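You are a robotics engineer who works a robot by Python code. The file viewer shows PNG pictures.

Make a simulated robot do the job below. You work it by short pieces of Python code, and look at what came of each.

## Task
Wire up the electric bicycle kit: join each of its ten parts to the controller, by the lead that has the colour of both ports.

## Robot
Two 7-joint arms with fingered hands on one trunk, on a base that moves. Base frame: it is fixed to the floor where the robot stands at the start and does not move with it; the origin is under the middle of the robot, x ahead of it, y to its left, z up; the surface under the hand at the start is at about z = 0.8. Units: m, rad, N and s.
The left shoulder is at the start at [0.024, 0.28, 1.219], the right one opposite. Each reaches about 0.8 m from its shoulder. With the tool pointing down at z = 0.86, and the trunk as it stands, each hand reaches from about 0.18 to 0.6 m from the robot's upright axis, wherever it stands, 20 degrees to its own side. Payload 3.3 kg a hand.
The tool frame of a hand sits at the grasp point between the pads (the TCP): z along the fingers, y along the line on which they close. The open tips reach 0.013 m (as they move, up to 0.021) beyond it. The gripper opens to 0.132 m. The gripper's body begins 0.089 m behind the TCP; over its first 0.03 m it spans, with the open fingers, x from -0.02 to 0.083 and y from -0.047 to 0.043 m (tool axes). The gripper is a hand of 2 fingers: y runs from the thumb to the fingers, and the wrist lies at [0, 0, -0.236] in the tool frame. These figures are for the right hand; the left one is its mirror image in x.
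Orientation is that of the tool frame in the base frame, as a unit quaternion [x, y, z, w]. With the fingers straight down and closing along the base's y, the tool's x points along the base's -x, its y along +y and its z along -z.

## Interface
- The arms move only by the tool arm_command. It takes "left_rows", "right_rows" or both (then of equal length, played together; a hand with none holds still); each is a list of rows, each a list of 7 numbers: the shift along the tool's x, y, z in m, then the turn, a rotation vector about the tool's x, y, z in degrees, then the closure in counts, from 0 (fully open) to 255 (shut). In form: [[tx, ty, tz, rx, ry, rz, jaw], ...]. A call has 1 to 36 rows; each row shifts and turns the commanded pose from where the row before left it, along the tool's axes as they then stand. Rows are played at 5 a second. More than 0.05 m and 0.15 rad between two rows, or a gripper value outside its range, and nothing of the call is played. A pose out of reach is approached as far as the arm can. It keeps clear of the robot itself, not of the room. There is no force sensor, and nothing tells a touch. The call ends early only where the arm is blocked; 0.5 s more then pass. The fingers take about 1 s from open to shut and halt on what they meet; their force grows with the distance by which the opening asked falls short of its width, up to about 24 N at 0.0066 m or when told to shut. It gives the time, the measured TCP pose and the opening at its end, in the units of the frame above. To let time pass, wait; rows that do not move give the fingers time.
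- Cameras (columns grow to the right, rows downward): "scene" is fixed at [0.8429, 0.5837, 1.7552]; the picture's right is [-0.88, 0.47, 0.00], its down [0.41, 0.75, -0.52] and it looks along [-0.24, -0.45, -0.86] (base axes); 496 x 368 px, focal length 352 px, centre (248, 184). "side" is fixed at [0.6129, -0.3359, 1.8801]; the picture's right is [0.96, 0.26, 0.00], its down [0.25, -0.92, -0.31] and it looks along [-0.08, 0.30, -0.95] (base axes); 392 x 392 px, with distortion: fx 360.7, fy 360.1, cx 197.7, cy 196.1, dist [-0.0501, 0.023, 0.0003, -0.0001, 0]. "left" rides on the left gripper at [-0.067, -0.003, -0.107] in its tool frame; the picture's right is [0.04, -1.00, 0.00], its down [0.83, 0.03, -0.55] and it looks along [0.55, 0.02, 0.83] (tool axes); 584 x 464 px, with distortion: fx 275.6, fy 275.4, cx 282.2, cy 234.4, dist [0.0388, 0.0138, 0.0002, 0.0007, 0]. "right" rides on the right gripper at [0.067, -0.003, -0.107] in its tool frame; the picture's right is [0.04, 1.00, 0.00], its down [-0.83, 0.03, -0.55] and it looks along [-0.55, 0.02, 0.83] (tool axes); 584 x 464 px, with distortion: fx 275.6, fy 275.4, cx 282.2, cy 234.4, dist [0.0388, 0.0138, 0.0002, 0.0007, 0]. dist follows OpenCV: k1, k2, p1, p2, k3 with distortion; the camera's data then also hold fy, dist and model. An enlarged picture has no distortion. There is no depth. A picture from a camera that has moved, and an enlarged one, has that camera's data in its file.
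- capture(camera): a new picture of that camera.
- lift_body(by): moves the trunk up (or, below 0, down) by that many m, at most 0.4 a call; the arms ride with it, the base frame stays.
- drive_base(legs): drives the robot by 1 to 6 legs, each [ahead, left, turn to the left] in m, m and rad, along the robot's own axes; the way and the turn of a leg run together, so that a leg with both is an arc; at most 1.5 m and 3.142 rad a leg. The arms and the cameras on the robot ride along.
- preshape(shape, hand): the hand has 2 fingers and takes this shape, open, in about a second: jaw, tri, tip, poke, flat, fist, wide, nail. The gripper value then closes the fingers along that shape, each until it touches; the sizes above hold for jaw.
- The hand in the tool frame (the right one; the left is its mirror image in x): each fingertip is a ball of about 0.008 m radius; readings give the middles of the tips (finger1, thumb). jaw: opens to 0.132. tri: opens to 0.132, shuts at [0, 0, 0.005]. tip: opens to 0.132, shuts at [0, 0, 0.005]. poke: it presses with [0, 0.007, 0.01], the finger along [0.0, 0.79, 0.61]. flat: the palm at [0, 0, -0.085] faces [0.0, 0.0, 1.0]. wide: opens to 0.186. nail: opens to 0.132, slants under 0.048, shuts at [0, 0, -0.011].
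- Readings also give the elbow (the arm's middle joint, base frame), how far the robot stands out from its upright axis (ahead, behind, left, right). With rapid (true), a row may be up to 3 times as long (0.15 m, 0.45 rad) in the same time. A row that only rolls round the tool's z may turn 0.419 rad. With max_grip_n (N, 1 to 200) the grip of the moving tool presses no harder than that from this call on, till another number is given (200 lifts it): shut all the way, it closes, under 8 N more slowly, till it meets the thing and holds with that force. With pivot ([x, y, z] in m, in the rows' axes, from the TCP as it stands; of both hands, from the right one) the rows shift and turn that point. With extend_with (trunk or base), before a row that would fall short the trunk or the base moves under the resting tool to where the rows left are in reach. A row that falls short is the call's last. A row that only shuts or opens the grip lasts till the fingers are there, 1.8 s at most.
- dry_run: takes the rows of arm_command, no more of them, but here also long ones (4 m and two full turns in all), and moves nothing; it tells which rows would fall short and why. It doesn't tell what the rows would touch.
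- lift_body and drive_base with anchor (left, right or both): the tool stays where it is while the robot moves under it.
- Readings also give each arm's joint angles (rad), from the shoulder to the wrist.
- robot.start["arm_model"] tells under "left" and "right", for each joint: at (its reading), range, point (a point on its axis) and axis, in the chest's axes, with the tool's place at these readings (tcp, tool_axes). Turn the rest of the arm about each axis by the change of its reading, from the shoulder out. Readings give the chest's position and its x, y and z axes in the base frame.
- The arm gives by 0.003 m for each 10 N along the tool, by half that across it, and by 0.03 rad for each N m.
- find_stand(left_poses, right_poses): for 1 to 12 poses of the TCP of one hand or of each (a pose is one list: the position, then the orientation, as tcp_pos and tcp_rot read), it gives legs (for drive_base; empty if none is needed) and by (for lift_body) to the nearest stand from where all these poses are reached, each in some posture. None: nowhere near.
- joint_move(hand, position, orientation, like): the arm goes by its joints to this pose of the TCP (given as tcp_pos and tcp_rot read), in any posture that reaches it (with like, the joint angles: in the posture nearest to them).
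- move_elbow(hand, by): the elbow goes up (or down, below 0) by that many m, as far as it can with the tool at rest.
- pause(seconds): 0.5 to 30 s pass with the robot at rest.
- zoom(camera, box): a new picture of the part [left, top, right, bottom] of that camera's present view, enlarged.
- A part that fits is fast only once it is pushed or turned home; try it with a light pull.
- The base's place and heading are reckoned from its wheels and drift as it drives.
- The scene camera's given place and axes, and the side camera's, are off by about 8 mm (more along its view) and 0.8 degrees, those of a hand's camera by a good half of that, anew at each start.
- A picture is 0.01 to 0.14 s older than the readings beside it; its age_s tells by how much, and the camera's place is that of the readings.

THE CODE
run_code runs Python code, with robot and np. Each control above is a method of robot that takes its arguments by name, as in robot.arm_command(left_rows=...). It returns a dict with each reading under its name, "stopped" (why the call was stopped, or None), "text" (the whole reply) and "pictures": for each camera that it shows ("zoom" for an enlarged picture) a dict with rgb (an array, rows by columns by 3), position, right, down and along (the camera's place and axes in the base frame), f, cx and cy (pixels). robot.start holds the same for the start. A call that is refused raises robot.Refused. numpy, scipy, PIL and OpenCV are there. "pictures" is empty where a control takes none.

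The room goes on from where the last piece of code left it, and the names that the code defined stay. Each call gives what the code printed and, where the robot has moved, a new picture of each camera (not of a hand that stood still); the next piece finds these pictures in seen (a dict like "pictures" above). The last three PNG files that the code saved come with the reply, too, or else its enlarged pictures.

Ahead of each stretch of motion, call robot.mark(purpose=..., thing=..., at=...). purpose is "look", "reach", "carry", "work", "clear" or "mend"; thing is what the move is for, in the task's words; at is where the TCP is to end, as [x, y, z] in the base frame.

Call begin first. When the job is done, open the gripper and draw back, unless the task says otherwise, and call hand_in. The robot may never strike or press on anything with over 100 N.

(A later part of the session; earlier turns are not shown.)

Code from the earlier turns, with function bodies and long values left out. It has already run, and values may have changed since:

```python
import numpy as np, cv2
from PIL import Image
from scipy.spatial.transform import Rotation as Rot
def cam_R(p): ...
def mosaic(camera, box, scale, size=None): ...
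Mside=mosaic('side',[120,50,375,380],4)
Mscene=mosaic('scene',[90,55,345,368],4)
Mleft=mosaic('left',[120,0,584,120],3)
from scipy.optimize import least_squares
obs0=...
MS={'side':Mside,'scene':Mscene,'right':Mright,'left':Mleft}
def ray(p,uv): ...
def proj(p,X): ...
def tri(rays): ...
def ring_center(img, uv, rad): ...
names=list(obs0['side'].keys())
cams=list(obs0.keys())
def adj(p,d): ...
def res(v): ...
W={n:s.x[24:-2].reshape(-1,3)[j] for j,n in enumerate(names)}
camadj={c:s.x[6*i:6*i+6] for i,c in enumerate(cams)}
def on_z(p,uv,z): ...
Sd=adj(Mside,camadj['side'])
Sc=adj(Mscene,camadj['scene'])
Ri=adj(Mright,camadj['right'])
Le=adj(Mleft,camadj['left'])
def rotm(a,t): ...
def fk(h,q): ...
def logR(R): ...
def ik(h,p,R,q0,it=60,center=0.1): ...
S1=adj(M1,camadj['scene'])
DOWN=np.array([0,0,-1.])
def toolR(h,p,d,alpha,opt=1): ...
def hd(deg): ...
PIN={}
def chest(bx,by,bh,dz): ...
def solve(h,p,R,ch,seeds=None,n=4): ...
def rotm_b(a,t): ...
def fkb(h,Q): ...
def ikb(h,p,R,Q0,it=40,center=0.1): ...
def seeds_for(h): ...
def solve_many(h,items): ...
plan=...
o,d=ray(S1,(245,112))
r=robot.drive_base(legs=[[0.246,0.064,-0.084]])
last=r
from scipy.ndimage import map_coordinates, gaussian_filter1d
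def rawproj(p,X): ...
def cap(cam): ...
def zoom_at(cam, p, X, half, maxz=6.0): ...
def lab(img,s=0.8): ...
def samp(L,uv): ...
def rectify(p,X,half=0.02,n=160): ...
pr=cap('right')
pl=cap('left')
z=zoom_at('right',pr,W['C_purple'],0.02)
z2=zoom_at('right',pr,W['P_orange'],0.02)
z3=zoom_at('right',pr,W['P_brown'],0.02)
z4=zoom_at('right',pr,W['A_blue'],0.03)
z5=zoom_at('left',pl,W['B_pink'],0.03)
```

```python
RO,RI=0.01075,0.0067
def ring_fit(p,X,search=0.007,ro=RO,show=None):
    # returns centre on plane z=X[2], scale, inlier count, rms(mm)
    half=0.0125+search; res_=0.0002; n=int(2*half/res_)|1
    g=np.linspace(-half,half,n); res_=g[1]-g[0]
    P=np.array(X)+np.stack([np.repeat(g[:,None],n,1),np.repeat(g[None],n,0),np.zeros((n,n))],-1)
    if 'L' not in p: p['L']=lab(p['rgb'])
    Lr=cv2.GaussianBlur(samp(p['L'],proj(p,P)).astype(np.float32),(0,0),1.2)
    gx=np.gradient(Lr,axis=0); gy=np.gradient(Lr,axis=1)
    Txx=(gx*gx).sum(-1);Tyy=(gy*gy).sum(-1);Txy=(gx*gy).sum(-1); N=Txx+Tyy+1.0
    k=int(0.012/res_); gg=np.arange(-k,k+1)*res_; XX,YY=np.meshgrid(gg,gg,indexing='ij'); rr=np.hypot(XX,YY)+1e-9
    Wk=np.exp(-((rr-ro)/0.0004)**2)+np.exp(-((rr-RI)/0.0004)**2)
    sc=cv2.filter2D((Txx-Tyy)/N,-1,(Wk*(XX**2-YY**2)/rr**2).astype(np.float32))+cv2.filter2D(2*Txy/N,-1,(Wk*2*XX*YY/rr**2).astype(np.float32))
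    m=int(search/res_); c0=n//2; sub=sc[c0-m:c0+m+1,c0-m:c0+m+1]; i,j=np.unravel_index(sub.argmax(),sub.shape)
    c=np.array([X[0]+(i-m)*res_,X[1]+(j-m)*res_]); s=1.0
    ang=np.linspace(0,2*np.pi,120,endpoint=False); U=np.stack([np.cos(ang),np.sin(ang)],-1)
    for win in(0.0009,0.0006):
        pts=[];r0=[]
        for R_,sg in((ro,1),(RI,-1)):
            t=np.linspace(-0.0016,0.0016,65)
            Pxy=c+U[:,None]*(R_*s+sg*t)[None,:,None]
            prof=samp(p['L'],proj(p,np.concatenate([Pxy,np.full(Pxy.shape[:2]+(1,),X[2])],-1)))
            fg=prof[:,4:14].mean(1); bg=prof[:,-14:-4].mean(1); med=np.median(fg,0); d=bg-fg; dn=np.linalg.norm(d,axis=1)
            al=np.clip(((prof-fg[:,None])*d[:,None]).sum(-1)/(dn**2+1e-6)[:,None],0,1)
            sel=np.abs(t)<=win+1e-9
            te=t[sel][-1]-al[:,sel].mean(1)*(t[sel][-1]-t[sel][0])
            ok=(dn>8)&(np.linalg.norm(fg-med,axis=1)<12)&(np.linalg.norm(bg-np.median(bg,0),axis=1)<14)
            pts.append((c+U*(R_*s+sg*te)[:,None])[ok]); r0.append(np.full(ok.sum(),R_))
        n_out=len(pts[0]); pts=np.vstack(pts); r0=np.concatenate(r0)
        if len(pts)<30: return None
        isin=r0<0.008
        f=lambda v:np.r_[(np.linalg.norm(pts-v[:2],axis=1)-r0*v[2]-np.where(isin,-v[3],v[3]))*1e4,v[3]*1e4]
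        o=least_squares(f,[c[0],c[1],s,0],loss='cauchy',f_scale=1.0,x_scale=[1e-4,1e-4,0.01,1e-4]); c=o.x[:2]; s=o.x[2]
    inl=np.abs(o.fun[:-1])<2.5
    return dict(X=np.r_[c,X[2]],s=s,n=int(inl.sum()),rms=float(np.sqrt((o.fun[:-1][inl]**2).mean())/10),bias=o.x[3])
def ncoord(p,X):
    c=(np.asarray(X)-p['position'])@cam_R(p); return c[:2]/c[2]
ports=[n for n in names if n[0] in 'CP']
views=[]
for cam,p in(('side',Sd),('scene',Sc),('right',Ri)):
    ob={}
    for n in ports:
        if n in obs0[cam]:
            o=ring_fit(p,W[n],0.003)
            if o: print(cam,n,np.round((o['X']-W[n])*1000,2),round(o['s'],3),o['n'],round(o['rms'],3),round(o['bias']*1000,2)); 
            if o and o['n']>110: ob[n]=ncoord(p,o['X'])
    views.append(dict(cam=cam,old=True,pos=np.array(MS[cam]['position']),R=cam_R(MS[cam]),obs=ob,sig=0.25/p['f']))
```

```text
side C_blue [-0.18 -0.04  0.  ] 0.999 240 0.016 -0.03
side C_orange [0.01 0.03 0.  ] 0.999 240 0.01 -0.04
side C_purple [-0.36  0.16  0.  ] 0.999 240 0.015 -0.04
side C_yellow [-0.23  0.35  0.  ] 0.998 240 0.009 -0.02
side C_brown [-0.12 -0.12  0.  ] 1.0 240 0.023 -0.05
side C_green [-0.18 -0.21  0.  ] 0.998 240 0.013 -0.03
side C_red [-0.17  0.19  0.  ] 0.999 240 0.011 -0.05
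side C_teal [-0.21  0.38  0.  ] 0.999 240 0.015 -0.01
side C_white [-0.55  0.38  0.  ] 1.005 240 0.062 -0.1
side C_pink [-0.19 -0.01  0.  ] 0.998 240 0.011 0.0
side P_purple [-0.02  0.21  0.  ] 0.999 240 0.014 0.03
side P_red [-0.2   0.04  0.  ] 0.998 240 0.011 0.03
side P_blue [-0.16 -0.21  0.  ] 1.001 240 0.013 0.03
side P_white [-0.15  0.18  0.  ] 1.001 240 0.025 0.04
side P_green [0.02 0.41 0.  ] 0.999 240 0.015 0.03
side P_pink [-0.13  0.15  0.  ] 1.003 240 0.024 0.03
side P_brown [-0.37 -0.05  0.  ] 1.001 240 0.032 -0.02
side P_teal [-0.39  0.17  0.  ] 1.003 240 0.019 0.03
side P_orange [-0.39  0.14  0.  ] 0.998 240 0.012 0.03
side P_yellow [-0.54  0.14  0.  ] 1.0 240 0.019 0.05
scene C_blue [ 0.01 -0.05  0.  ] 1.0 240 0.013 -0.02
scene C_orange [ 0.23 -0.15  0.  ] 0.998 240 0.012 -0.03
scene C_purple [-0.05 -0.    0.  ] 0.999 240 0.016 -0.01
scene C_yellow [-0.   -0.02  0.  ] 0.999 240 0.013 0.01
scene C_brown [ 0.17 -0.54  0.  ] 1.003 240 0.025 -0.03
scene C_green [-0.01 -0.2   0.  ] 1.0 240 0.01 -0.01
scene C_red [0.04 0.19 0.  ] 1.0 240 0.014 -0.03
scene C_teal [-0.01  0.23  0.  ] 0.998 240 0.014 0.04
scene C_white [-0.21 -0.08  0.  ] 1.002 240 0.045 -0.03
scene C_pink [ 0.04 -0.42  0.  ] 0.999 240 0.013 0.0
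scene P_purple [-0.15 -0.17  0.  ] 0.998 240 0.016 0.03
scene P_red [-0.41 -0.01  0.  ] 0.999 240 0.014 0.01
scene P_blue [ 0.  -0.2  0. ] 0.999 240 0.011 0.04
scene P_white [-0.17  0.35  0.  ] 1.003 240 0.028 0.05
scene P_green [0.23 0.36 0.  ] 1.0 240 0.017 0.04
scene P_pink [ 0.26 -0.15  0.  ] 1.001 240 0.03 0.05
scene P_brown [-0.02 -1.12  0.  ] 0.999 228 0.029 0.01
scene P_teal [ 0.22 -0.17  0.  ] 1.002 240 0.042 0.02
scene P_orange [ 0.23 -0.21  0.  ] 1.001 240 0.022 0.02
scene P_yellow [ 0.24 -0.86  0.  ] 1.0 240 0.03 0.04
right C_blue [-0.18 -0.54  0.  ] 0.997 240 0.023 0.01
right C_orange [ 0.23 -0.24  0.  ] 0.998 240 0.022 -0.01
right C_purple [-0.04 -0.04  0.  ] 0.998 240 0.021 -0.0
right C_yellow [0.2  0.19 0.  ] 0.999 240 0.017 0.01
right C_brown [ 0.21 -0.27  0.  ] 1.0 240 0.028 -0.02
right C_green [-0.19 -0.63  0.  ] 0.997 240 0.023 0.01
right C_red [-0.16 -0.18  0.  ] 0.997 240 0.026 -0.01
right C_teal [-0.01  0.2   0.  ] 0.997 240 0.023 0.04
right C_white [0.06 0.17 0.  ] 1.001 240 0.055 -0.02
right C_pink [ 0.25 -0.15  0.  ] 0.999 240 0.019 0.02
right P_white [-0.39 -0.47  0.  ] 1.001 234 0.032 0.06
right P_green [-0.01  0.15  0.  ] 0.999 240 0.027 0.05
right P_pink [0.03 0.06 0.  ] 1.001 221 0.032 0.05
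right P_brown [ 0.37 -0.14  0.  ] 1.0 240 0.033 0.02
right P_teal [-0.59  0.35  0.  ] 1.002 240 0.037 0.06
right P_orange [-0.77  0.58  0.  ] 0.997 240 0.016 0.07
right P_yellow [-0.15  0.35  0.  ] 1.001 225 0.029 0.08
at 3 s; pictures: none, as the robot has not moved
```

```python
PD=dict(w=0.0145,l=0.026,pin=0.009,rp=0.003)
def plug_verts(C,Rp,w,l):
    an=np.radians(22.5+45*np.arange(8)); r=w/2/np.cos(np.pi/8)
    ring=np.stack([r*np.cos(an),r*np.sin(an),np.zeros(8)],-1)
    return C+np.vstack([ring+[0,0,l/2],ring-[0,0,l/2]])@Rp.T   # front 0..7, rear 8..15 ; Rp[:,2]=pin direction
def occluded(o,P,sph):
    if len(sph)==0: return np.zeros(len(P),bool)
    S=np.array([s[0] for s in sph]); rad=np.array([s[1] for s in sph]); always=np.array([s[2] for s in sph])
    D=P-o; L=np.linalg.norm(D,axis=1); D=D/L[:,None]; t=D@(S-o).T; d2=((S-o)**2).sum(1)[None]-t**2
    return ((d2<rad**2)&((t<L[:,None])|always)).any(1)
def plug_samples(p,C,Rp,w,l,occ=(),interior=False):
    V=plug_verts(C,Rp,w,l); o=np.array(p['position']); a=Rp[:,2]
    an=np.radians(45*(np.arange(8)+1)); Nf=np.stack([np.cos(an),np.sin(an),np.zeros(8)],-1)@Rp.T
    vis=((o-V[:8])*Nf).sum(1)>0; vf=(o-V[0])@a>0; vr=(o-V[8])@(-a)>0
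    E=[]
    for k in range(8):
        k1=(k+1)%8
        if vis[k]!=vis[k-1]: E+=[(k,k+8,t,0) for t in np.linspace(0.06,0.94,22)]
        elif interior and vis[k]: E+=[(k,k+8,t,1) for t in np.linspace(0.1,0.9,8)]
        if vis[k]!=vf: E+=[(k,k1,t,0) for t in np.linspace(0.2,0.8,6)]
        if vis[k]!=vr: E+=[(k+8,k1+8,t,0) for t in np.linspace(0.2,0.8,6)]
    E=np.array(E); i,j,t=E[:,0].astype(int),E[:,1].astype(int),E[:,2]
    P=V[i]*(1-t[:,None])+V[j]*t[:,None]
    sph=[(C-a*(l/2+s),0.0052-s*0.13,True) for s in np.arange(0.002,0.012,0.002)]+[(C-a*(l/2+s),0.0032,True) for s in np.arange(0.012,0.024,0.002)]+[(C+a*(l/2+s),0.0036,True) for s in(0.001,0.003,0.005,0.0065)]+list(occ)
    ok=~occluded(o,P,sph)
    return i[ok],j[ok],t[ok],E[ok,3]
def plug_fit(ps,C,Rp,dof='full',occ=(),wins=(0.002,0.0012,0.0007,0.0004),prior=None,freedims=False,fgtol=None):
    w,l=PD['w'],PD['l']; C=np.array(C,float); Rp=np.array(Rp); C0=C.copy(); Rp0=Rp.copy()
    if prior is None: prior=np.array([0.01,0.01,0.01,0.3,0.3,0.2])
    v=np.zeros(8)
    def pose(v): return C0+Rp0@v[:3],Rp0@Rot.from_rotvec(v[3:6]).as_matrix(),PD['w']+v[6],PD['l']+v[7]
    for win in wins:
        C,Rp,w,l=pose(v); data=[]
        for p in ps:
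            if 'L' not in p: p['L']=lab(p['rgb'])
            i,j,t,ty=plug_samples(p,C,Rp,w,l,occ)
            if len(i)==0: continue
            uv=proj(p,plug_verts(C,Rp,w,l)); U=uv[i]*(1-t[:,None])+uv[j]*t[:,None]; T=uv[j]-uv[i]; Ln=np.linalg.norm(T,axis=1); T/=Ln[:,None]+1e-9
            Nn=np.stack([T[:,1],-T[:,0]],-1); Nn*=np.sign(((U-uv.mean(0))*Nn).sum(1))[:,None]
            sc=p['f']/((C-p['position'])@cam_R(p)[:,2]); wp=max(win*sc,1.5); s=np.arange(-wp-3,wp+3.01,0.5)
            prof=samp(p['L'],U[:,None]+Nn[:,None]*s[None,:,None])
            F=p['F'] if 'F' in p else None
            if F is not None:
                pf=map_coordinates(F,[(U[:,None]+Nn[:,None]*s[None,:,None])[...,k] for k in(1,0)],order=1,mode='nearest')
                gate=np.clip(np.roll(pf,5,1)-np.roll(pf,-5,1),0,1)
            else: gate=1
            g=np.linalg.norm(gaussian_filter1d(prof*[0.6,1,1],1.0,axis=1,order=1),axis=2)*2
            gs=g*gate; gs[:,np.abs(s)>wp]=0; k=gs.argmax(1); ar=np.arange(len(k))
            ww=np.stack([g[ar,np.clip(k+d,0,len(s)-1)]**2 for d in range(-3,4)],1); off=s[k]+0.5*(ww*np.arange(-3,4)).sum(1)/(ww.sum(1)+1e-9)
            H,Wd=p['rgb'].shape[:2]
            ok=(gs[ar,k]>1.0)&(Ln>3)&(U[:,0]>2)&(U[:,0]<Wd-3)&(U[:,1]>2)&(U[:,1]<H-3)
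            data.append((p,i[ok],j[ok],t[ok],(U+Nn*off[:,None])[ok],Nn[ok],max(0.35,sc*0.00006)))
        def f(v):
            C,Rp,w,l=pose(v); V=plug_verts(C,Rp,w,l); out=[]
            for p,i,j,t,U,Nn,sg in data:
                out.append(((proj(p,V[i]*(1-t[:,None])+V[j]*t[:,None])-U)*Nn).sum(1)/sg)
            return np.concatenate(out)
        fs=max(1.0,win/0.0005)
        def ff(v):
            r=f(v); r=np.sign(r)*fs*np.sqrt(np.log1p((r/fs)**2))
            return np.r_[r/2.0,v[:6]/prior,v[6:]/(0.002 if freedims else 1e-6)]
        o=least_squares(ff,v,x_scale=[1e-3]*3+[0.05]*3+[1e-4]*2); v=o.x
    C,Rp,w,l=pose(v); r=f(v)
    cov=np.linalg.inv(o.jac.T@o.jac)
    return dict(C=C,R=Rp,w=w,l=l,n=len(r),inl=int((np.abs(r)<2).sum()),sd=np.sqrt(np.diag(cov))[:6],data=data)
def fgmap(p,col):
    if 'L' not in p: p['L']=lab(p['rgb'])
    hsv=cv2.cvtColor(cv2.GaussianBlur(p['rgb'].astype(np.float32)/255,(0,0),0.8),cv2.COLOR_RGB2HSV); h,s,v=hsv[...,0],hsv[...,1],hsv[...,2]
    sig=lambda x:1/(1+np.exp(-np.clip(x,-30,30)))
    if col=='white': F=sig((v-0.58)/0.04)*sig((0.16-s)/0.025)
    else:
        h0,dh,s0={'blue':(225,20,0.55),'orange':(25,12,0.72),'purple':(272,18,0.52),'yellow':(52,12,0.6),'brown':(19,9,0.47),'green':(130,25,0.45),'red':(0,14,0.58),'teal':(176,18,0.5),'pink':(325,22,0.25)}[col]
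        F=sig((dh-np.abs((h-h0+180)%360-180))/1.5)*sig((s-s0)/0.03)*sig((v-0.1)/0.02)
    p['F']=F.astype(np.float32); return p
def overlay(p,fit,scale=1,half=None):
    im=p['rgb'].copy(); V=plug_verts(fit['C'],fit['R'],fit['w'],fit['l']); uv=proj(p,V)
    c=uv.mean(0); sc=p['f']/((fit['C']-p['position'])@cam_R(p)[:,2]); hp=(half or 0.028)*sc; S=scale*300/(2*hp)
    A=np.array([[S,0,150*scale-S*c[0]],[0,S,150*scale-S*c[1]]]); im=cv2.warpAffine(im,A,(int(300*scale),int(300*scale)),flags=cv2.INTER_CUBIC)
    tf=lambda u:tuple(np.round((A@np.r_[u,1])*16).astype(int).tolist())
    hull=cv2.convexHull(uv.astype(np.float32))[:,0]
    for k in range(len(hull)): cv2.line(im,tf(hull[k-1]),tf(hull[k]),(255,255,255),1,cv2.LINE_AA,4)
    for d in fit.get('data',[]):
        if d[0] is p:
            for u in d[4]: cv2.circle(im,tf(u),16,(0,0,0),-1,cv2.LINE_AA,4)
    tip=proj(p,fit['C']+fit['R'][:,2]*(fit['l']/2+PD['pin'])); cv2.circle(im,tf(tip),40,(255,0,0),1,cv2.LINE_AA,4)
    return im
def lyingR(a): 
    up=np.array([0,0,1.]); return np.array([np.cross(up,a),up,a]).T
tiles=[]
for n in ['B_green','A_purple','B_yellow','A_brown']:
    col=n[2:]; ps=[fgmap(dict(p),col) for p in(Ri,Sd,Sc)]
    o=plug_fit(ps,W[n],lyingR(PIN[n]),freedims=True)
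    print(n,np.round((o['C']-W[n])*1000,2),o['R'][:,2],PIN[n],round(o['w']*1000,2),round(o['l']*1000,2),o['n'],o['inl'])
    tiles.append(np.vstack([overlay(p,o) for p in ps]))
Image.fromarray(np.hstack(tiles)).save('a.png')
```

```text
B_green [ 0.01 -1.04 -0.14] [-0.084 -0.996 -0.007] [-0.085 -0.996 -0.   ] 12.05 25.04 193 175
A_purple [-0.18 -1.19 -0.22] [ 0.042  0.999 -0.005] [0.038 0.999 0.   ] 11.92 25.93 192 186
B_yellow [-0.01 -0.03  1.02] [-0.061 -0.998  0.021] [-0.056 -0.998 -0.   ] 12.17 25.84 191 186
A_brown [ 0.25 -1.   -0.59] [ 0.089  0.996 -0.009] [0.085 0.996 0.   ] 12.07 26.09 190 185
at 3 s; pictures: a.png
```

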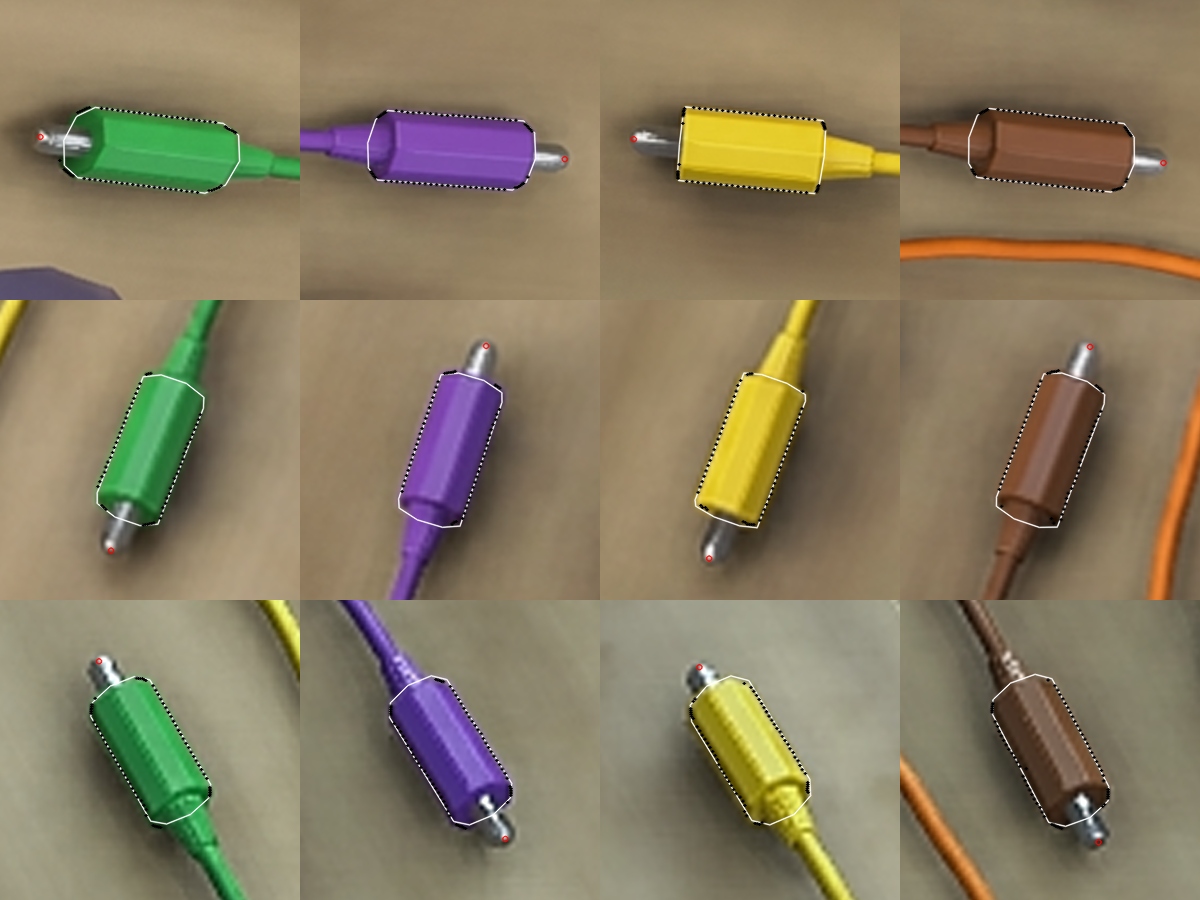

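```python
PD.update(w=0.012,l=0.026,pin=0.010,rp=0.0025)
plugs=[n for n in names if n[0] in 'AB']
def plug_obs(p,n,X=None):
    q=fgmap({k:v for k,v in p.items() if k!='F'},n[2:]); p['L']=q['L']
    X=W[n] if X is None else X
    o=plug_fit([q],X,lyingR(PIN[n]),prior=np.array([0.004,0.002,0.004,0.005,0.03,0.01]),wins=(0.004,0.002,0.0012,0.0007,0.0004))
    return o,q
for v,p in zip(views,(Sd,Sc,Ri)):
    for n in plugs:
        if n in obs0[v['cam']]:
            o,q=plug_obs(p,n)
            if o['inl']>40: v['obs'][n]=ncoord(p,o['C'])
            else: print('skip',v['cam'],n,o['n'],o['inl'])
views.append(dict(cam='left',old=True,pos=np.array(Mleft['position']),R=cam_R(Mleft),obs={n:ncoord(Le,plug_obs(Le,n)[0]['C']) for n in obs0['left']},sig=0.25/Le['f']))
tiles=[]
def collect(cam,nm,tiles=None):
    p0=cap(cam); pa=adj(p0,camadj[cam]); ob={}
    for n in nm:
        uv,d=rawproj(pa,W[n]); H,Wd=p0['rgb'].shape[:2]
        if d<0.05 or not(12<uv[0]<Wd-12 and 12<uv[1]<H-12): continue
        z=adj(zoom_at(cam,pa,W[n],0.03),camadj[cam])
        if n[0] in 'CP':
            o=ring_fit(z,W[n],0.006)
            if o and o['n']>130 and abs(o['s']-1)<0.03 and o['rms']<0.09: ob[n]=ncoord(z,o['X'])
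        else:
            o,q=plug_obs(z,n)
            if o['inl']>45 and o['inl']>0.8*o['n']: ob[n]=ncoord(z,o['C'])
            if tiles is not None: tiles.append(overlay(q,o,0.5))
    return dict(cam=cam,old=False,pos=np.array(p0['position']),R=cam_R(p0),obs=ob,sig=0.35/1600)
for cam in('right','left'):
    v=collect(cam,names,tiles); views.append(v); print(cam,list(v['obs']))
def sheet(tiles,k=8):
    tiles=list(tiles)+[np.zeros_like(tiles[0])]*((-len(tiles))%k)
    return np.vstack([np.hstack(tiles[i:i+k]) for i in range(0,len(tiles),k)])
Image.fromarray(sheet(tiles)).save('a.png')
def bundle(verbose=True):
    global W,camadj,ZP,ZC,drift
    nv=len(views); hv=[i for i,v in enumerate(views) if v['cam'] in('left','right')]
    def unpack(x):
        return x[:24].reshape(4,6),x[24:27],x[27:29],x[29:29+6*len(hv)].reshape(-1,6),x[29+6*len(hv):].reshape(-1,3)
    def pose(v,i,ca,dr,vn):
        d=ca[cams.index(v['cam'])]; R=v['R']@Rot.from_rotvec(d[3:]).as_matrix(); t=v['pos']+v['R']@d[:3]
        if i in hv:
            e=vn[hv.index(i)]; R=Rot.from_rotvec(e[3:]).as_matrix()@R; t=t+e[:3]
            if v['old']: Rz=rotm([0,0,1],dr[2]); R=Rz@R; t=Rz@t+[dr[0],dr[1],0]
        return R,t
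    def f(x,split=False):
        ca,dr,zz,vn,X=unpack(x); out=[]
        for i,v in enumerate(views):
            R,t=pose(v,i,ca,dr,vn); c=(X[[names.index(n) for n in v['obs']]]-t)@R
            sg=np.array([v['sig']*(1 if n[0] in 'CP' else 2) for n in v['obs']])
            r=((c[:,:2]/c[:,2:]-np.array(list(v['obs'].values())))/sg[:,None]).ravel()
            out.append(r if split else np.sign(r)*2*np.sqrt(np.log1p((r/2)**2)))
        if split: return out
        for k,c in enumerate(cams): out.append(ca[k]/(np.r_[0.005,0.005,0.008,[0.008]*3] if c in('side','scene') else np.r_[0.0025,0.0025,0.004,[0.004]*3]))
        out.append(dr/[0.004,0.004,0.006]); out.append((vn/np.r_[[0.0003]*3,[0.001]*3]).ravel())
        out.append(np.array([(X[j,2]-zz[0])/0.0001 if n[0] in 'AB' else (X[j,2]-zz[1])/0.00003 for j,n in enumerate(names) if n[0] in 'ABC']))
        return np.concatenate(out)
    x0=np.r_[np.array([CA[c] for c in cams]).ravel(),drift,ZP,ZC,np.zeros(6*len(hv)),np.array([W[n] for n in names]).ravel()]
    o=least_squares(f,x0,x_scale=1e-3,method='lm',max_nfev=6000)
    ca,drift,zz,vn,X=unpack(o.x); ZP,ZC=zz
    for k,c in enumerate(cams): CA[c]=ca[k].copy()
    W={n:X[j].copy() for j,n in enumerate(names)}
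    sd=np.sqrt(np.diag(np.linalg.inv(o.jac.T@o.jac)))
    if verbose:
        print('cost',round(o.cost,1),len(o.fun),'drift',drift*1000,'ZP',round(ZP,4),'+-',round(sd[27],4),'ZC',round(ZC,4))
        for k,c in enumerate(cams): print(c,ca[k]*1000,sd[6*k:6*k+6]*1000)
        print('rms',[round(float(np.sqrt((r**2).mean())),2) for r in f(o.x,True)]); print(vn*1000)
CA={c:np.r_[cam_R(MS[c]).T@camadj[c][:3],cam_R(MS[c]).T@camadj[c][3:]] for c in cams}
drift=np.zeros(3); ZP=0.8112; ZC=0.8562
bundle()
def cal(p,cam=None):
    cam=cam or p['cam']; d=CA[cam]; R0=cam_R(p); q=dict(p); R=R0@Rot.from_rotvec(d[3:]).as_matrix()
    q['position']=np.array(p['position'])+R0@d[:3]; q['right'],q['down'],q['along']=R.T; q['cam']=cam; return q
for n in ports: print(n,np.round(W[n],4).tolist())
```

```text
skip side A_teal 56 35
skip side B_teal 58 36
skip scene A_white 57 35
skip scene B_brown 41 38
right ['C_blue', 'C_orange', 'C_purple', 'C_yellow', 'C_brown', 'C_red', 'C_teal', 'C_white', 'C_pink', 'P_red', 'P_blue', 'P_green', 'P_pink', 'P_brown', 'P_teal', 'P_orange', 'B_red', 'B_pink', 'B_blue', 'A_teal', 'B_teal']
left ['A_red', 'B_red', 'A_pink', 'B_orange', 'A_teal']
cost 17.8 347 drift [ 0.834  2.204 -1.052] ZP 0.8092 +- 0.0033 ZC 0.8554
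side [-1.86   0.227  3.723  1.616  0.324  3.615] [2.349 2.163 4.362 0.965 1.505 2.317]
scene [-4.041 -5.025  3.345 -6.416  4.444  6.127] [2.373 2.311 4.365 0.859 1.599 2.14 ]
right [-1.499 -0.265  3.61  -1.039  1.777 -1.277] [1.867 1.983 2.134 1.277 1.534 2.055]
left [-3.07   1.269 -1.864  0.494  1.041 -1.648] [1.875 1.968 2.176 3.125 1.724 2.135]
rms [0.48, 0.42, 0.21, 0.12, 0.15, 0.2]
[[-0.05   0.024  0.197  0.201 -0.494 -0.093]
 [ 0.055 -0.012  0.072 -0.215 -0.291  0.232]
 [ 0.055 -0.051 -0.216 -0.111  0.442  0.221]
 [-0.057  0.062 -0.053  0.238  0.24  -0.109]]
C_blue [0.7353, 0.0988, 0.8554]
C_orange [0.7323, 0.063, 0.8554]
C_purple [0.7293, 0.0272, 0.8554]
C_yellow [0.7263, -0.0086, 0.8554]
C_brown [0.7233, -0.0445, 0.8554]
C_green [0.7791, 0.0951, 0.8554]
C_red [0.776, 0.0593, 0.8554]
C_teal [0.7731, 0.0235, 0.8554]
C_white [0.7701, -0.0123, 0.8554]
C_pink [0.7671, -0.0481, 0.8554]
P_purple [0.7664, 0.3145, 0.8453]
P_red [0.8932, 0.2739, 0.8804]
P_blue [0.7283, 0.2176, 0.8413]
P_white [0.893, 0.1637, 0.8615]
P_green [0.8807, 0.0054, 0.8436]
P_pink [0.8723, -0.0951, 0.8516]
P_brown [0.7114, -0.1617, 0.8475]
P_teal [0.8337, -0.197, 0.8416]
P_orange [0.6935, -0.2553, 0.8554]
P_yellow [0.783, -0.3229, 0.8655]
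at 3 s; pictures: a.png
```

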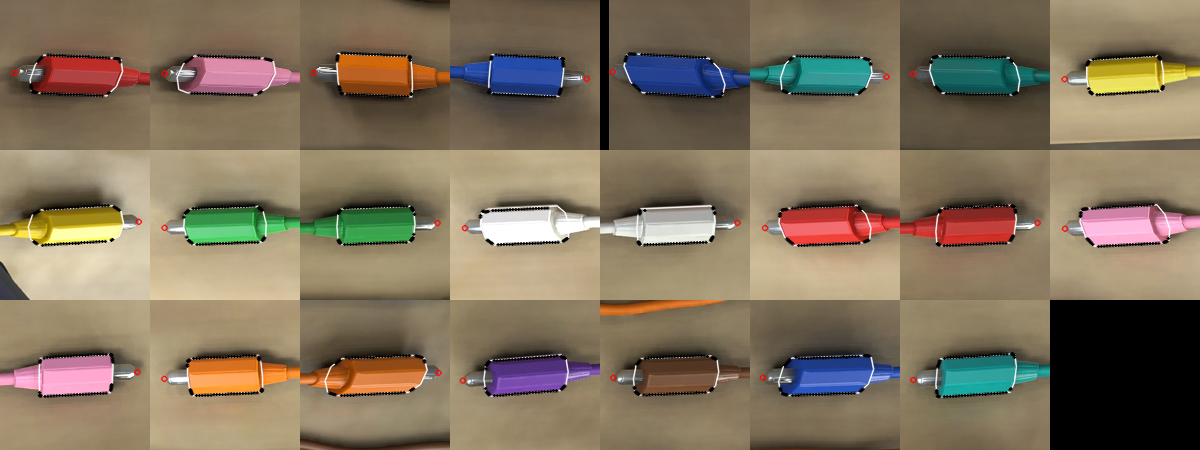

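```python
from scipy.interpolate import PchipInterpolator
from scipy.spatial.transform import Slerp
# nominal camera mounts, averaged from the readings so far
MOUNT={}
for h in('left','right'):
    Rs=[];ts=[]
    for r_,p in((robot.start,robot.start['pictures'][h]),(last,cap(h))):
        Rt=Rot.from_quat(r_[h+'_tcp_rot']).as_matrix(); Rs.append(Rt.T@cam_R(p)); ts.append(Rt.T@(np.array(p['position'])-r_[h+'_tcp_pos']))
    MOUNT[h]=(Rot.from_matrix(Rs).mean().as_matrix(),np.mean(ts,0)); print(h,ts,Rot.from_matrix(Rs[0].T@Rs[1]).as_rotvec())
def tool(h):
    p=cap(h); R=cam_R(p)@MOUNT[h][0].T
    return np.array(p['position'])-R@MOUNT[h][1],R
JAW={'left':0,'right':0}
def dense(pose0,wps,rnd=0.35):
    P=np.array([pose0[0]]+[w[0] for w in wps]); Rr=Rot.from_matrix([pose0[1]]+[w[1] for w in wps])
    d=np.maximum(np.linalg.norm(np.diff(P,axis=0),axis=1)/0.05,(Rr[:-1].inv()*Rr[1:]).magnitude()/0.15)+1e-4
    sp=np.array([w[2] if len(w)>2 else 1.0 for w in wps]); k=np.r_[0,np.cumsum(d/sp)]
    return P,Rr,k
def plan_rows(pose0,wps,speed=0.9,ramp=2.5,smooth=1.0,n=None,delay=0):
    # waypoints (p,R[,relative speed]); corners rounded by smoothing in time
    P,Rr,k=dense(pose0,wps); T=k[-1]/speed; dt=0.05
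    wd=max(1,int(ramp/dt)); tt=np.arange(-wd,int(T/dt)+wd+2)*dt; s=np.clip(tt*speed,0,k[-1])
    Pd=np.stack([np.interp(s,k,P[:,i]) for i in range(3)],-1); Q=Slerp(k,Rr)(s).as_quat()
    for i in range(1,len(Q)):
        if Q[i]@Q[i-1]<0: Q[i]*=-1
    ker=np.ones(wd+1)/(wd+1); cv=lambda A:np.stack([np.convolve(A[:,i],ker,'valid') for i in range(A.shape[1])],-1)
    Pd=cv(Pd); Q=cv(Q); m=int(np.ceil((len(Pd)-1)*dt-0.06))
    if n is not None: m=max(m,n-delay)
    idx=np.linspace(0,len(Pd)-1,m+1); it=lambda A:np.stack([np.interp(idx,np.arange(len(A)),A[:,i]) for i in range(A.shape[1])],-1)
    Pp=it(Pd); Rm=Rot.from_quat(it(Q)).as_matrix()
    return np.vstack([np.repeat(Pp[:1],delay,0),Pp]),np.concatenate([np.repeat(Rm[:1],delay,0),Rm])
def to_rows(PR,jaw,n=None):
    Pp,Rm=PR; rows=[]
    for i in range(len(Pp)-1):
        rows.append(list(Rm[i].T@(Pp[i+1]-Pp[i]))+list(np.degrees(Rot.from_matrix(Rm[i].T@Rm[i+1]).as_rotvec())))
    while n and len(rows)<n: rows.append([0]*6)
    m=len(rows); J=jaw(np.arange(1,m+1),m) if callable(jaw) else np.full(m,jaw)
    return [[float(x) for x in r_]+[float(round(float(j)))] for r_,j in zip(rows,J)]
def jawramp(j0,j1,a,b): return lambda i,m:j0+(j1-j0)*np.clip((i-a)/max(b-a,1e-6),0,1)
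def both(L=None,R=None,jl=None,jr=None):
    n=max(len(x[0])-1 for x in(L,R) if x is not None); kw={}
    if L is not None: kw['left_rows']=to_rows(L,JAW['left'] if jl is None else jl,n)
    if R is not None: kw['right_rows']=to_rows(R,JAW['right'] if jr is None else jr,n)
    return kw
def go(kw,**extra):
    global last
    r=robot.arm_command(**kw,**extra); last=r
    for h in('left','right'):
        if h+'_rows' in kw: JAW[h]=kw[h+'_rows'][-1][6]
    if r['stopped']: print('STOPPED',r['stopped'])
    return r
def show(r=None,hs=('left','right')):
    r=r or last
    for h in hs: print(h,r[h+'_tcp_pos'],'w',r[h+'_width'],'tips',r[h+'_fingertips'],'q',r[h+'_joint angles'],'elb',r[h+'_elbow'])
    print('t',r['t'])
def perr(h,p,R):
    a,b=tool(h); print(h,'err mm',np.round((a-p)*1000,2),'deg',np.round(np.degrees(logR(b@R.T)),2))
def L3f(x): return [round(float(a),4) for a in x]
# plug directions from the pictures
for n in plugs:
    ps=[fgmap(cal(p,c),n[2:]) for p,c in((Mside,'side'),(Mscene,'scene'))]
    for q,src in zip(ps,(Sd,Sc)): q['L']=src['L'] if 'L' in src else q['L']
    o=plug_fit(ps,W[n],lyingR(PIN[n]),prior=np.array([0.002,0.0003,0.002,0.005,0.1,0.01]))
    a=o['R'][:,2].copy(); a[2]=0; a/=np.linalg.norm(a)
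    print(n,np.round((o['C']-W[n])*1000,1),round(np.degrees(np.cross(PIN[n],a)[2]),1),o['inl'],o['n'],end=' | '); PIN[n]=a
ALPHA=55
n='B_green'; Rg=toolR('left',PIN[n],DOWN,ALPHA)
Lp=plan_rows(tool('left'),[(W[n]+[0,0,0.10],Rg),(W[n]+[0,0,0.035],Rg,0.6)])
Rw=toolR('right',DOWN,hd(25),ALPHA)
Rp_=plan_rows(tool('right'),[(np.array([0.60,-0.14,0.97]),Rw)],n=len(Lp[0])-1)
kw=both(Lp,Rp_,jawramp(0,205,4,12),jawramp(0,160,4,12)); print(len(kw['left_rows']))
print(robot.dry_run(**kw)['text'])
```

```text
left [array([-0.068, -0.003, -0.105]), array([-0.068, -0.004, -0.105])] [-0.001 -0.002 -0.003]
right [array([ 0.065, -0.003, -0.109]), array([ 0.067, -0.002, -0.11 ])] [0.001 0.001 0.002]
A_yellow [-0.1  0.1 -0.2] 0.2 122 125 | B_yellow [-0.1  0.3  0.1] -0.4 114 119 | A_green [-0.1  0.  -0.1] 0.0 114 124 | B_green [ 0.   0.  -0.1] -0.2 124 124 | A_white [ 0.  -0.1 -0. ] -0.3 96 126 | B_white [-0.5 -1.2 -0. ] -0.2 102 122 | A_red [-0.  -0.1 -0. ] 0.1 124 124 | B_red [-0. -0.  0.] -0.1 123 123 | A_pink [-0.1  0.1  0.1] -0.3 124 125 | B_pink [-0.1  0.1  0.1] -0.5 112 112 | A_orange [-0.  0. -0.] -0.0 121 124 | B_orange [0.  0.3 0.2] -0.5 115 118 | A_purple [-0.  -0.  -0.1] -0.4 122 124 | B_purple [-0.1 -0.1 -0.1] -0.2 113 125 | A_brown [-0.  -0.  -0.1] -0.2 120 122 | B_brown [ 0.1  0.  -0.2] -0.2 93 100 | A_blue [0. 0. 0.] -0.2 121 123 | B_blue [-0. -0. -0.] -0.1 126 126 | A_teal [-0.1  0.1  0.1] -0.2 124 124 | B_teal [-0.2  0.1  0.1] -0.0 126 126 | 23
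right hand would fall short: row 17, 18, 19, 20, 21, 22 (row 17: joint 7 at its end (1 is at the shoulder); short by 0.003 m and 0.105 rad; the last pose is in reach with the trunk moved by 0.05 m; with extend_with the robot looks for a place from which the rows are in reach)
left fingertips at the last pose, as now bent (base frame): [[0.406, 0.133, 0.841], [0.555, 0.12, 0.841]]
right fingertips at the last pose, as now bent (base frame): [[0.636, -0.206, 0.968], [0.574, -0.072, 0.968]]
at 3 s; pictures: scene, side
```

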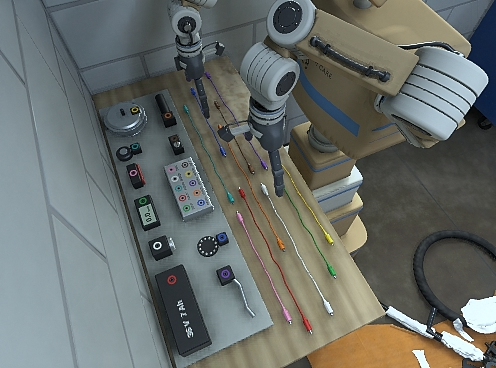

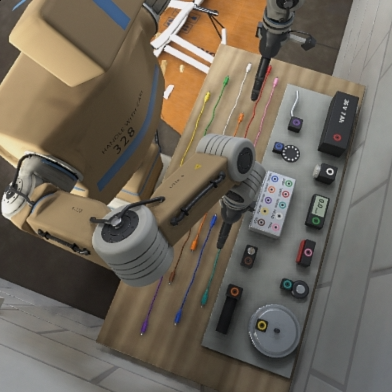

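```python
CH=(np.array(last['chest axes']).T,np.array(last['chest position']))
U_,_,V_=np.linalg.svd(CH[0]); CH=(U_@V_,CH[1]+[0.004,0,-0.002])
def branch(h,poses,sign):
    S=np.array([[a,b,c,1.4,e,-0.8,sign*2.2] for (a,b,c,e) in[(2.0,0.2,-2.0,-1.0),(0.6,0.3,-0.4,-0.4),(1.2,0.0,-1.6,-0.8),(1.5,0.5,-2.3,0)]]); n=len(S)
    p=np.repeat([CH[0].T@(x-CH[1]) for x,R in poses],n,0); R=np.repeat([CH[0].T@R for x,R in poses],n,0)
    Q,e,mg,P=ikb(h,p,R,np.tile(S,(len(poses),1)),it=60)
    sc=np.where((e<0.002)&(Q[:,6]*sign>0),mg,-1).reshape(-1,n); i=sc.argmax(1); ar=np.arange(len(poses))
    return sc.max(1),Q.reshape(-1,n,7)[ar,i],(P[:,3]@CH[0].T+CH[1]).reshape(-1,n,3)[ar,i]
for h,nm,hs in(('right',['C_blue','C_red','C_purple','C_white','P_green','P_pink','P_teal','P_brown','P_orange','P_yellow','hang'],[-20,-5,10,25,40]),('left',['C_green','C_teal','C_pink','C_orange','C_yellow','C_brown','P_white','P_red','P_blue','P_purple','hang'],[10,-5,-20,-35,-50])):
    print(h,hs)
    for n in nm:
        X=W[n]+[0,0,0.03] if n!='hang' else np.array([0.6,0.03,0.9])
        a=branch(h,[(X,toolR(h,DOWN,hd(t),55)) for t in hs],-1); b=branch(h,[(X,toolR(h,DOWN,hd(t),55)) for t in hs],1)
        print(f'{n:9s} neg',np.round(a[0],2),np.round(a[1][2],1),np.round(a[2][2],2),' pos',np.round(b[0],2),np.round(b[1][2],1),np.round(b[2][2],2))
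```

```text
right [-20, -5, 10, 25, 40]
C_blue    neg [-1.    0.11  0.23  0.32  0.32] [ 1.2 -0.2 -1.7  1.4 -0.8 -1.2 -2.3] [ 0.52 -0.17  1.12]  pos [-1.    0.1   0.25  0.35  0.37] [ 0.7 -0.2 -1.5  1.4  0.7 -1.2  2.1] [ 0.45 -0.17  1.  ]
C_red     neg [0.02 0.18 0.3  0.4  0.28] [ 1.4 -0.1 -1.9  1.4 -0.7 -1.  -2.3] [ 0.54 -0.19  1.15]  pos [-1.    0.18  0.31  0.37  0.38] [ 0.6 -0.1 -1.2  1.4  0.6 -1.1  2. ] [ 0.44 -0.19  0.99]
C_purple  neg [0.17 0.31 0.42 0.41 0.15] [ 1.3  0.  -1.8  1.7 -0.9 -1.2 -2.1] [ 0.54 -0.23  1.14]  pos [0.13 0.3  0.44 0.48 0.44] [ 0.6  0.  -1.4  1.7  0.9 -1.2  1.9] [ 0.42 -0.22  0.98]
C_white   neg [0.24 0.39 0.52 0.35 0.14] [ 1.4  0.1 -2.   1.6 -0.6 -1.  -2.2] [ 0.54 -0.26  1.16]  pos [0.21 0.37 0.46 0.46 0.47] [ 0.5  0.1 -1.   1.6  0.5 -1.1  1.9] [ 0.4  -0.23  0.97]
P_green   neg [-1.    0.13  0.29  0.35  0.24] [ 1.4 -0.1 -2.1  0.9 -0.4 -0.6 -2.4] [ 0.54 -0.19  1.15]  pos [-1.    0.15  0.27  0.33  0.37] [ 0.8 -0.1 -0.9  1.   0.1 -0.8  2.2] [ 0.47 -0.19  1.02]
P_pink    neg [0.3  0.48 0.43 0.29 0.19] [ 1.5  0.2 -2.1  1.3 -0.3 -0.6 -2.5] [ 0.54 -0.29  1.18]  pos [0.25 0.36 0.42 0.47 0.58] [ 0.6  0.  -0.5  1.3 -0.  -0.9  1.9] [ 0.43 -0.23  0.99]
P_teal    neg [0.66 0.51 0.31 0.16 0.02] [ 1.5  0.5 -2.3  1.5 -0.  -0.6 -2.7] [ 0.5  -0.38  1.19]  pos [0.5  0.55 0.55 0.67 0.53] [ 0.4  0.2 -0.2  1.5 -0.4 -0.9  1.9] [ 0.38 -0.28  0.96]
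P_brown   neg [ 0.3   0.5   0.15 -1.   -1.  ] [ 1.6  0.6 -2.4  2.1  0.2 -1.1 -2.8] [ 0.49 -0.4   1.19]  pos [0.25 0.35 0.45 0.53 0.41] [ 0.   0.2 -0.3  2.1 -0.1 -1.   1.9] [ 0.28 -0.28  0.93]
P_orange  neg [ 0.42  0.12 -1.   -1.   -1.  ] [ 1.7  0.9 -2.5  2.1  0.4 -0.8 -3. ] [ 0.43 -0.46  1.21]  pos [0.26 0.36 0.42 0.38 0.42] [ 0.   0.2  0.3  2.1 -1.  -0.9  2.3] [ 0.27 -0.29  0.93]
P_yellow  neg [ 0.66  0.33  0.1  -1.   -1.  ] [ 1.7  0.9 -2.4  1.7  0.1 -0.4 -2.9] [ 0.42 -0.46  1.21]  pos [0.72 0.56 0.49 0.4  0.46] [ 0.3  0.3  0.3  1.6 -1.  -0.8  2.2] [ 0.36 -0.33  0.96]
hang      neg [-1.    0.02  0.2   0.34 -1.  ] [ 0.7  0.1 -1.4  2.1 -1.  -1.8 -2.6] [ 0.44 -0.25  0.99]  pos [-1.   -1.    0.06  0.33  0.29] [ 1.4 -0.2 -2.5  2.1  1.1 -1.8  2.9] [ 0.53 -0.17  1.15]
left [10, -5, -20, -35, -50]
C_green   neg [0.39 0.43 0.49 0.25 0.02] [ 1.5  0.3 -2.1  1.8 -0.4 -1.  -2.4] [0.59 0.38 1.18]  pos [0.33 0.43 0.57 0.49 0.48] [ 0.4  0.2 -0.8  1.8  0.3 -1.1  1.9] [0.42 0.35 0.95]
C_teal    neg [0.22 0.36 0.5  0.36 0.16] [ 1.4  0.1 -2.   1.6 -0.6 -1.  -2.2] [0.59 0.31 1.16]  pos [0.19 0.34 0.45 0.45 0.46] [ 0.5  0.  -1.   1.6  0.6 -1.1  1.9] [0.45 0.31 0.97]
C_pink    neg [-1.    0.16  0.28  0.38  0.28] [ 1.4 -0.1 -1.9  1.3 -0.7 -1.  -2.3] [0.57 0.25 1.14]  pos [-1.    0.16  0.29  0.35  0.37] [ 0.7 -0.1 -1.2  1.4  0.5 -1.1  2.1] [0.48 0.26 0.99]
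C_orange  neg [0.22 0.39 0.61 0.28 0.08] [ 1.4  0.2 -2.   1.9 -0.7 -1.2 -2.1] [0.59 0.34 1.16]  pos [0.19 0.34 0.62 0.53 0.52] [ 0.5  0.2 -1.2  1.9  0.8 -1.2  1.8] [0.45 0.36 0.96]
C_yellow  neg [0.15 0.28 0.39 0.43 0.17] [ 1.3 -0.  -1.8  1.6 -0.9 -1.2 -2.1] [0.58 0.28 1.14]  pos [0.11 0.27 0.42 0.47 0.43] [ 0.6  0.  -1.4  1.6  0.9 -1.2  1.9] [0.47 0.29 0.98]
C_brown   neg [0.03 0.18 0.29 0.4  0.28] [ 1.3 -0.1 -1.8  1.5 -0.8 -1.2 -2.2] [0.57 0.25 1.13]  pos [0.02 0.18 0.32 0.4  0.4 ] [ 0.7 -0.1 -1.4  1.5  0.8 -1.2  2. ] [0.48 0.26 0.99]
P_white   neg [0.54 0.57 0.38 0.19 0.14] [ 1.6  0.4 -2.2  1.4 -0.2 -0.6 -2.6] [0.59 0.4  1.19]  pos [0.39 0.47 0.49 0.57 0.54] [ 0.5  0.1 -0.3  1.4 -0.3 -0.9  1.9] [0.47 0.34 0.98]
P_red     neg [0.72 0.48 0.27 0.13 0.02] [ 1.7  0.7 -2.3  1.5 -0.1 -0.4 -2.7] [0.56 0.48 1.21]  pos [0.6  0.56 0.59 0.47 0.45] [ 0.5  0.2  0.1  1.5 -0.7 -0.9  2. ] [0.47 0.37 0.98]
P_blue    neg [ 0.31  0.44 -1.   -1.   -1.  ] [ 1.6  0.7 -2.5  2.1  0.5 -1.  -3. ] [0.56 0.47 1.19]  pos [0.16 0.44 0.4  0.5  0.44] [-0.1  0.2 -0.2  2.1 -0.3 -1.   2. ] [0.31 0.39 0.93]
P_purple  neg [ 0.52  0.14 -1.   -1.   -1.  ] [ 1.7  1.  -2.5  2.   0.3 -0.7 -3. ] [0.51 0.55 1.21]  pos [0.36 0.46 0.52 0.42 0.48] [ 0.1  0.3  0.3  2.  -0.9 -0.8  2.2] [0.35 0.41 0.94]
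hang      neg [-1.  -1.   0.2  0.3 -1. ] [ 0.7  0.1 -1.4  2.1 -1.  -1.8 -2.6] [0.49 0.33 0.99]  pos [-1.   -1.    0.02  0.3   0.27] [ 1.5 -0.2 -2.5  2.1  1.1 -1.8  3. ] [0.57 0.23 1.16]
at 3 s; pictures: none, as the robot has not moved
```

```python
hs=[10,25,40,55,70,85]
for X in ([0.56,0.0,0.89],[0.62,0.0,0.89],[0.62,-0.08,0.89],[0.56,-0.08,0.89],[0.62,0.08,0.89],[0.66,0.0,0.95],[0.62,-0.16,0.92],[0.66,-0.16,0.97]):
    X=np.array(X)
    a=branch('right',[(X,toolR('right',DOWN,hd(t),55)) for t in hs],-1); b=branch('right',[(X,toolR('right',DOWN,hd(t),55)) for t in hs],1)
    print(X,'neg',np.round(a[0],2),' pos',np.round(b[0],2),np.round(b[1][3],1),np.round(b[2][3],2))
print('holder')
for X in ([0.5,0.05,1.2],[0.6,0.0,1.2],[0.6,-0.08,1.2],[0.6,0.0,1.36],[0.6,-0.08,1.36]):
    X=np.array(X); out=[]
    for pitch in(0,-30,-60):
        for yaw in(-95,-60):
            p=hd(yaw)*np.cos(np.radians(pitch))+DOWN*np.sin(np.radians(pitch)); d=-hd(yaw)*np.sin(np.radians(pitch))+DOWN*np.cos(np.radians(pitch))
            out.append((X,toolR('left',p,d,55),CH))
    print(X,solve_many('left',out)[0])
```

```text
[0.56 0.   0.89] neg [ 0.13  0.19  0.02 -1.   -1.   -1.  ]  pos [0.21 0.19 0.16 0.23 0.36 0.47] [ 0.1  0.4 -0.5  2.3 -1.  -0.8  2.5] [ 0.3  -0.33  0.95]
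[0.62 0.   0.89] neg [ 0.3   0.34 -1.   -1.   -1.   -1.  ]  pos [0.02 0.34 0.34 0.37 0.38 0.44] [ 0.3  0.3 -0.5  2.1 -1.1 -0.7  2.5] [ 0.34 -0.31  0.95]
[ 0.62 -0.08  0.89] neg [ 0.23 -1.   -1.   -1.   -1.   -1.  ]  pos [0.23 0.2  0.27 0.39 0.47 0.54] [ 0.2  0.6 -0.4  2.1 -1.1 -0.4  2.5] [ 0.32 -0.39  0.98]
[ 0.56 -0.08  0.89] neg [ 0.09  0.04 -1.   -1.   -1.   -1.  ]  pos [0.09 0.05 0.08 0.19 0.35 0.54] [ 0.   0.7 -0.3  2.3 -1.  -0.5  2.5] [ 0.27 -0.41  0.99]
[0.62 0.08 0.89] neg [ 0.28  0.4   0.26  0.06 -1.   -1.  ]  pos [0.21 0.33 0.47 0.47 0.37 0.4 ] [ 0.2  0.1 -0.5  2.  -1.  -0.9  2.2] [ 0.34 -0.24  0.94]
[0.66 0.   0.95] neg [ 0.07  0.33  0.26  0.02 -1.   -1.  ]  pos [0.32 0.3  0.1  0.19 0.24 0.35] [ 0.6  0.3 -0.5  2.  -1.3 -0.6  2.8] [ 0.42 -0.32  0.99]
[ 0.62 -0.16  0.92] neg [ 0.04 -1.   -1.   -1.   -1.   -1.  ]  pos [0.05 0.09 0.21 0.35 0.55 0.55] [ 0.2  0.8 -0.2  2.1 -1.1 -0.2  2.6] [ 0.31 -0.44  1.03]
[ 0.66 -0.16  0.97] neg [ 0.06  0.06 -1.   -1.   -1.   -1.  ]  pos [ 0.06 -1.    0.04  0.24  0.34  0.43] [ 0.5  0.8 -0.3  2.  -1.2 -0.1  2.7] [ 0.36 -0.44  1.05]
holder
[0.5  0.05 1.2 ] [ 0.357  0.191  0.043 -0.157 -0.018 -0.202]
[0.6 0.  1.2] [ 0.549  0.419  0.529  0.096  0.46  -0.021]
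[ 0.6  -0.08  1.2 ] [0.431 0.371 0.68  0.342 0.612 0.195]
[0.6  0.   1.36] [0.31  0.24  0.776 0.436 0.558 0.089]
[ 0.6  -0.08  1.36] [0.238 0.156 0.703 0.451 0.684 0.31 ]
at 3 s; pictures: none, as the robot has not moved
```

```python
def fkw(h,q):
    x,R,P,A=fk(h,q); return CH[0]@x+CH[1],CH[0]@R,P@CH[0].T+CH[1]
Xw=np.array([0.575,-0.05,0.92]); Rw=toolR('right',DOWN,hd(65),ALPHA)
b=branch('right',[(Xw,Rw)],1); print(b); qw=b[1][0]
q0=np.array(last['right_joint angles'])
for s_ in np.linspace(0,1,9):
    x,R,P=fkw('right',q0+(qw-q0)*s_); print(np.round(x,3),'tips z',np.round([(x+R@[0,y,0.005])[2] for y in(-0.075,0.075)],3),'cam',np.round(x+R@[0.067,0,-0.107],2),'elb',np.round(P[3],2))
Rp_=plan_rows(tool('right'),[(Xw,Rw)],n=len(Lp[0])-1)
kw=both(Lp,Rp_,jawramp(0,205,4,12),jawramp(0,160,4,12)); print(len(kw['left_rows']))
d=robot.dry_run(**kw); print(d)
```

```text
(array([0.264]), array([[ 0.364,  0.659, -0.477,  2.25 , -1.147, -0.356,  2.659]]), array([[ 0.344, -0.403,  1.002]]))
[ 0.628 -0.105  1.051] tips z [1.046 1.046] cam [ 0.56 -0.1   1.16] elb [ 0.5  -0.27  1.37]
[ 0.6   -0.059  1.008] tips z [0.992 1.014] cam [ 0.54 -0.07  1.12] elb [ 0.52 -0.29  1.32]
[ 0.573 -0.018  0.983] tips z [0.957 1.   ] cam [ 0.52 -0.04  1.1 ] elb [ 0.53 -0.31  1.26]
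[0.554 0.014 0.973] tips z [0.939 0.998] cam [ 0.51 -0.02  1.09] elb [ 0.53 -0.33  1.2 ]
[0.546 0.033 0.97 ] tips z [0.934 0.998] cam [ 0.51 -0.01  1.08] elb [ 0.51 -0.34  1.14]
[0.549 0.037 0.967] tips z [0.935 0.993] cam [ 0.52 -0.01  1.08] elb [ 0.48 -0.36  1.09]
[0.559 0.023 0.959] tips z [0.935 0.978] cam [ 0.53 -0.02  1.07] elb [ 0.44 -0.37  1.05]
[ 0.57  -0.006  0.943] tips z [0.929 0.951] cam [ 0.55 -0.05  1.06] elb [ 0.4  -0.39  1.02]
[ 0.575 -0.05   0.92 ] tips z [0.917 0.917] cam [ 0.55 -0.09  1.04] elb [ 0.34 -0.4   1.  ]
18
{'stopped': None, 'text': 'every row is in reach\nleft fingertips at the last pose, as now bent (base frame): [[0.406, 0.133, 0.841], [0.555, 0.12, 0.841]]\nright fingertips at the last pose, as now bent (base frame): [[0.645, -0.078, 0.918], [0.511, -0.016, 0.918]]', 'every row is in reach': '', 'left fingertips at the last pose, as now bent (base frame)': [[0.406, 0.133, 0.841], [0.555, 0.12, 0.841]], 'right fingertips at the last pose, as now bent (base frame)': [[0.645, -0.078, 0.918], [0.511, -0.016, 0.918]], 'pictures': {}}
at 3 s; pictures: scene, side
```

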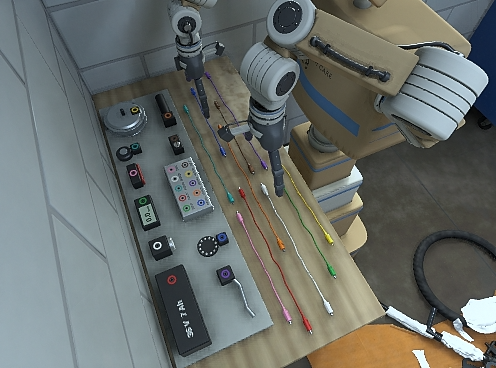

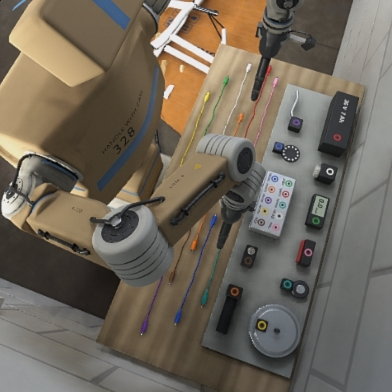

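```python
Xw=np.array([0.572,0.025,0.925]); Rw=toolR('right',DOWN,hd(55),ALPHA)
Rp_=plan_rows(tool('right'),[(Xw,Rw)],n=len(Lp[0])-1)
kw=both(Lp,Rp_,jawramp(0,205,3,11),jawramp(0,170,3,11)); print(len(kw['left_rows']))
d=robot.dry_run(**kw); print(d['text'])
if 'every row is in reach' in d['text']:
    robot.mark(purpose='reach',thing='green lead',at=L3f(W['B_green']))
    r=go(kw); print(r['text']); print(r['pictures'].keys())
    perr('left',W['B_green']+[0,0,0.035],Rg); perr('right',Xw,Rw)
```

```text
19
every row is in reach
left fingertips at the last pose, as now bent (base frame): [[0.406, 0.133, 0.841], [0.555, 0.12, 0.841]]
right fingertips at the last pose, as now bent (base frame): [[0.636, -0.015, 0.923], [0.515, 0.07, 0.923]]
t: 7.4
left_tcp_pos: [0.4798, 0.1309, 0.8454]
left_tcp_rot: [-0.645, 0.702, -0.204, -0.221]
left_width: 0.0256
left_shape: jaw
left_fingertips: [[0.0003, 0.0204, 0.0052], [0.0008, -0.0211, 0.0044]]
left_joint angles: [1.396, 0.754, -2.051, 2.354, -0.538, -0.41, -0.344]
left_elbow: [0.5368, 0.4913, 1.1633]
right_tcp_pos: [0.572, 0.025, 0.926]
right_tcp_rot: [0.786, 0.412, 0.41, -0.212]
right_width: 0.0443
right_shape: jaw
right_fingertips: [[-0.0001, 0.0307, 0.006], [0.0003, -0.0304, 0.0041]]
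right_joint angles: [1.136, 0.641, -1.712, 2.321, -0.29, -0.803, 2.943]
right_elbow: [0.4611, -0.3974, 1.1081]
left joints allow a turn about the tool's z of: [2.618, -3.316]
right joints allow a turn about the tool's z of: [0.0, -5.934]
trunk travel left (down, up): [-0.5, 0.261]
robot x, y, heading: [0.2522, 0.0534, -0.09]
stands out: [0.368, 0.302, 0.532, 0.494]
chest position: [0.2604, 0.0539, 1.2198]
chest axes: [[0.9958, -0.0888, -0.0225], [0.0888, 0.9961, -0.0003], [0.0225, -0.0017, 0.9997]]
dict_keys([])
left err mm [0.25 0.05 1.55] deg [ 0.09 -0.01  0.19]
right err mm [1.77 2.8  1.36] deg [-0.17 -0.19  0.31]
at 7 s; pictures: scene, right, left, side
```

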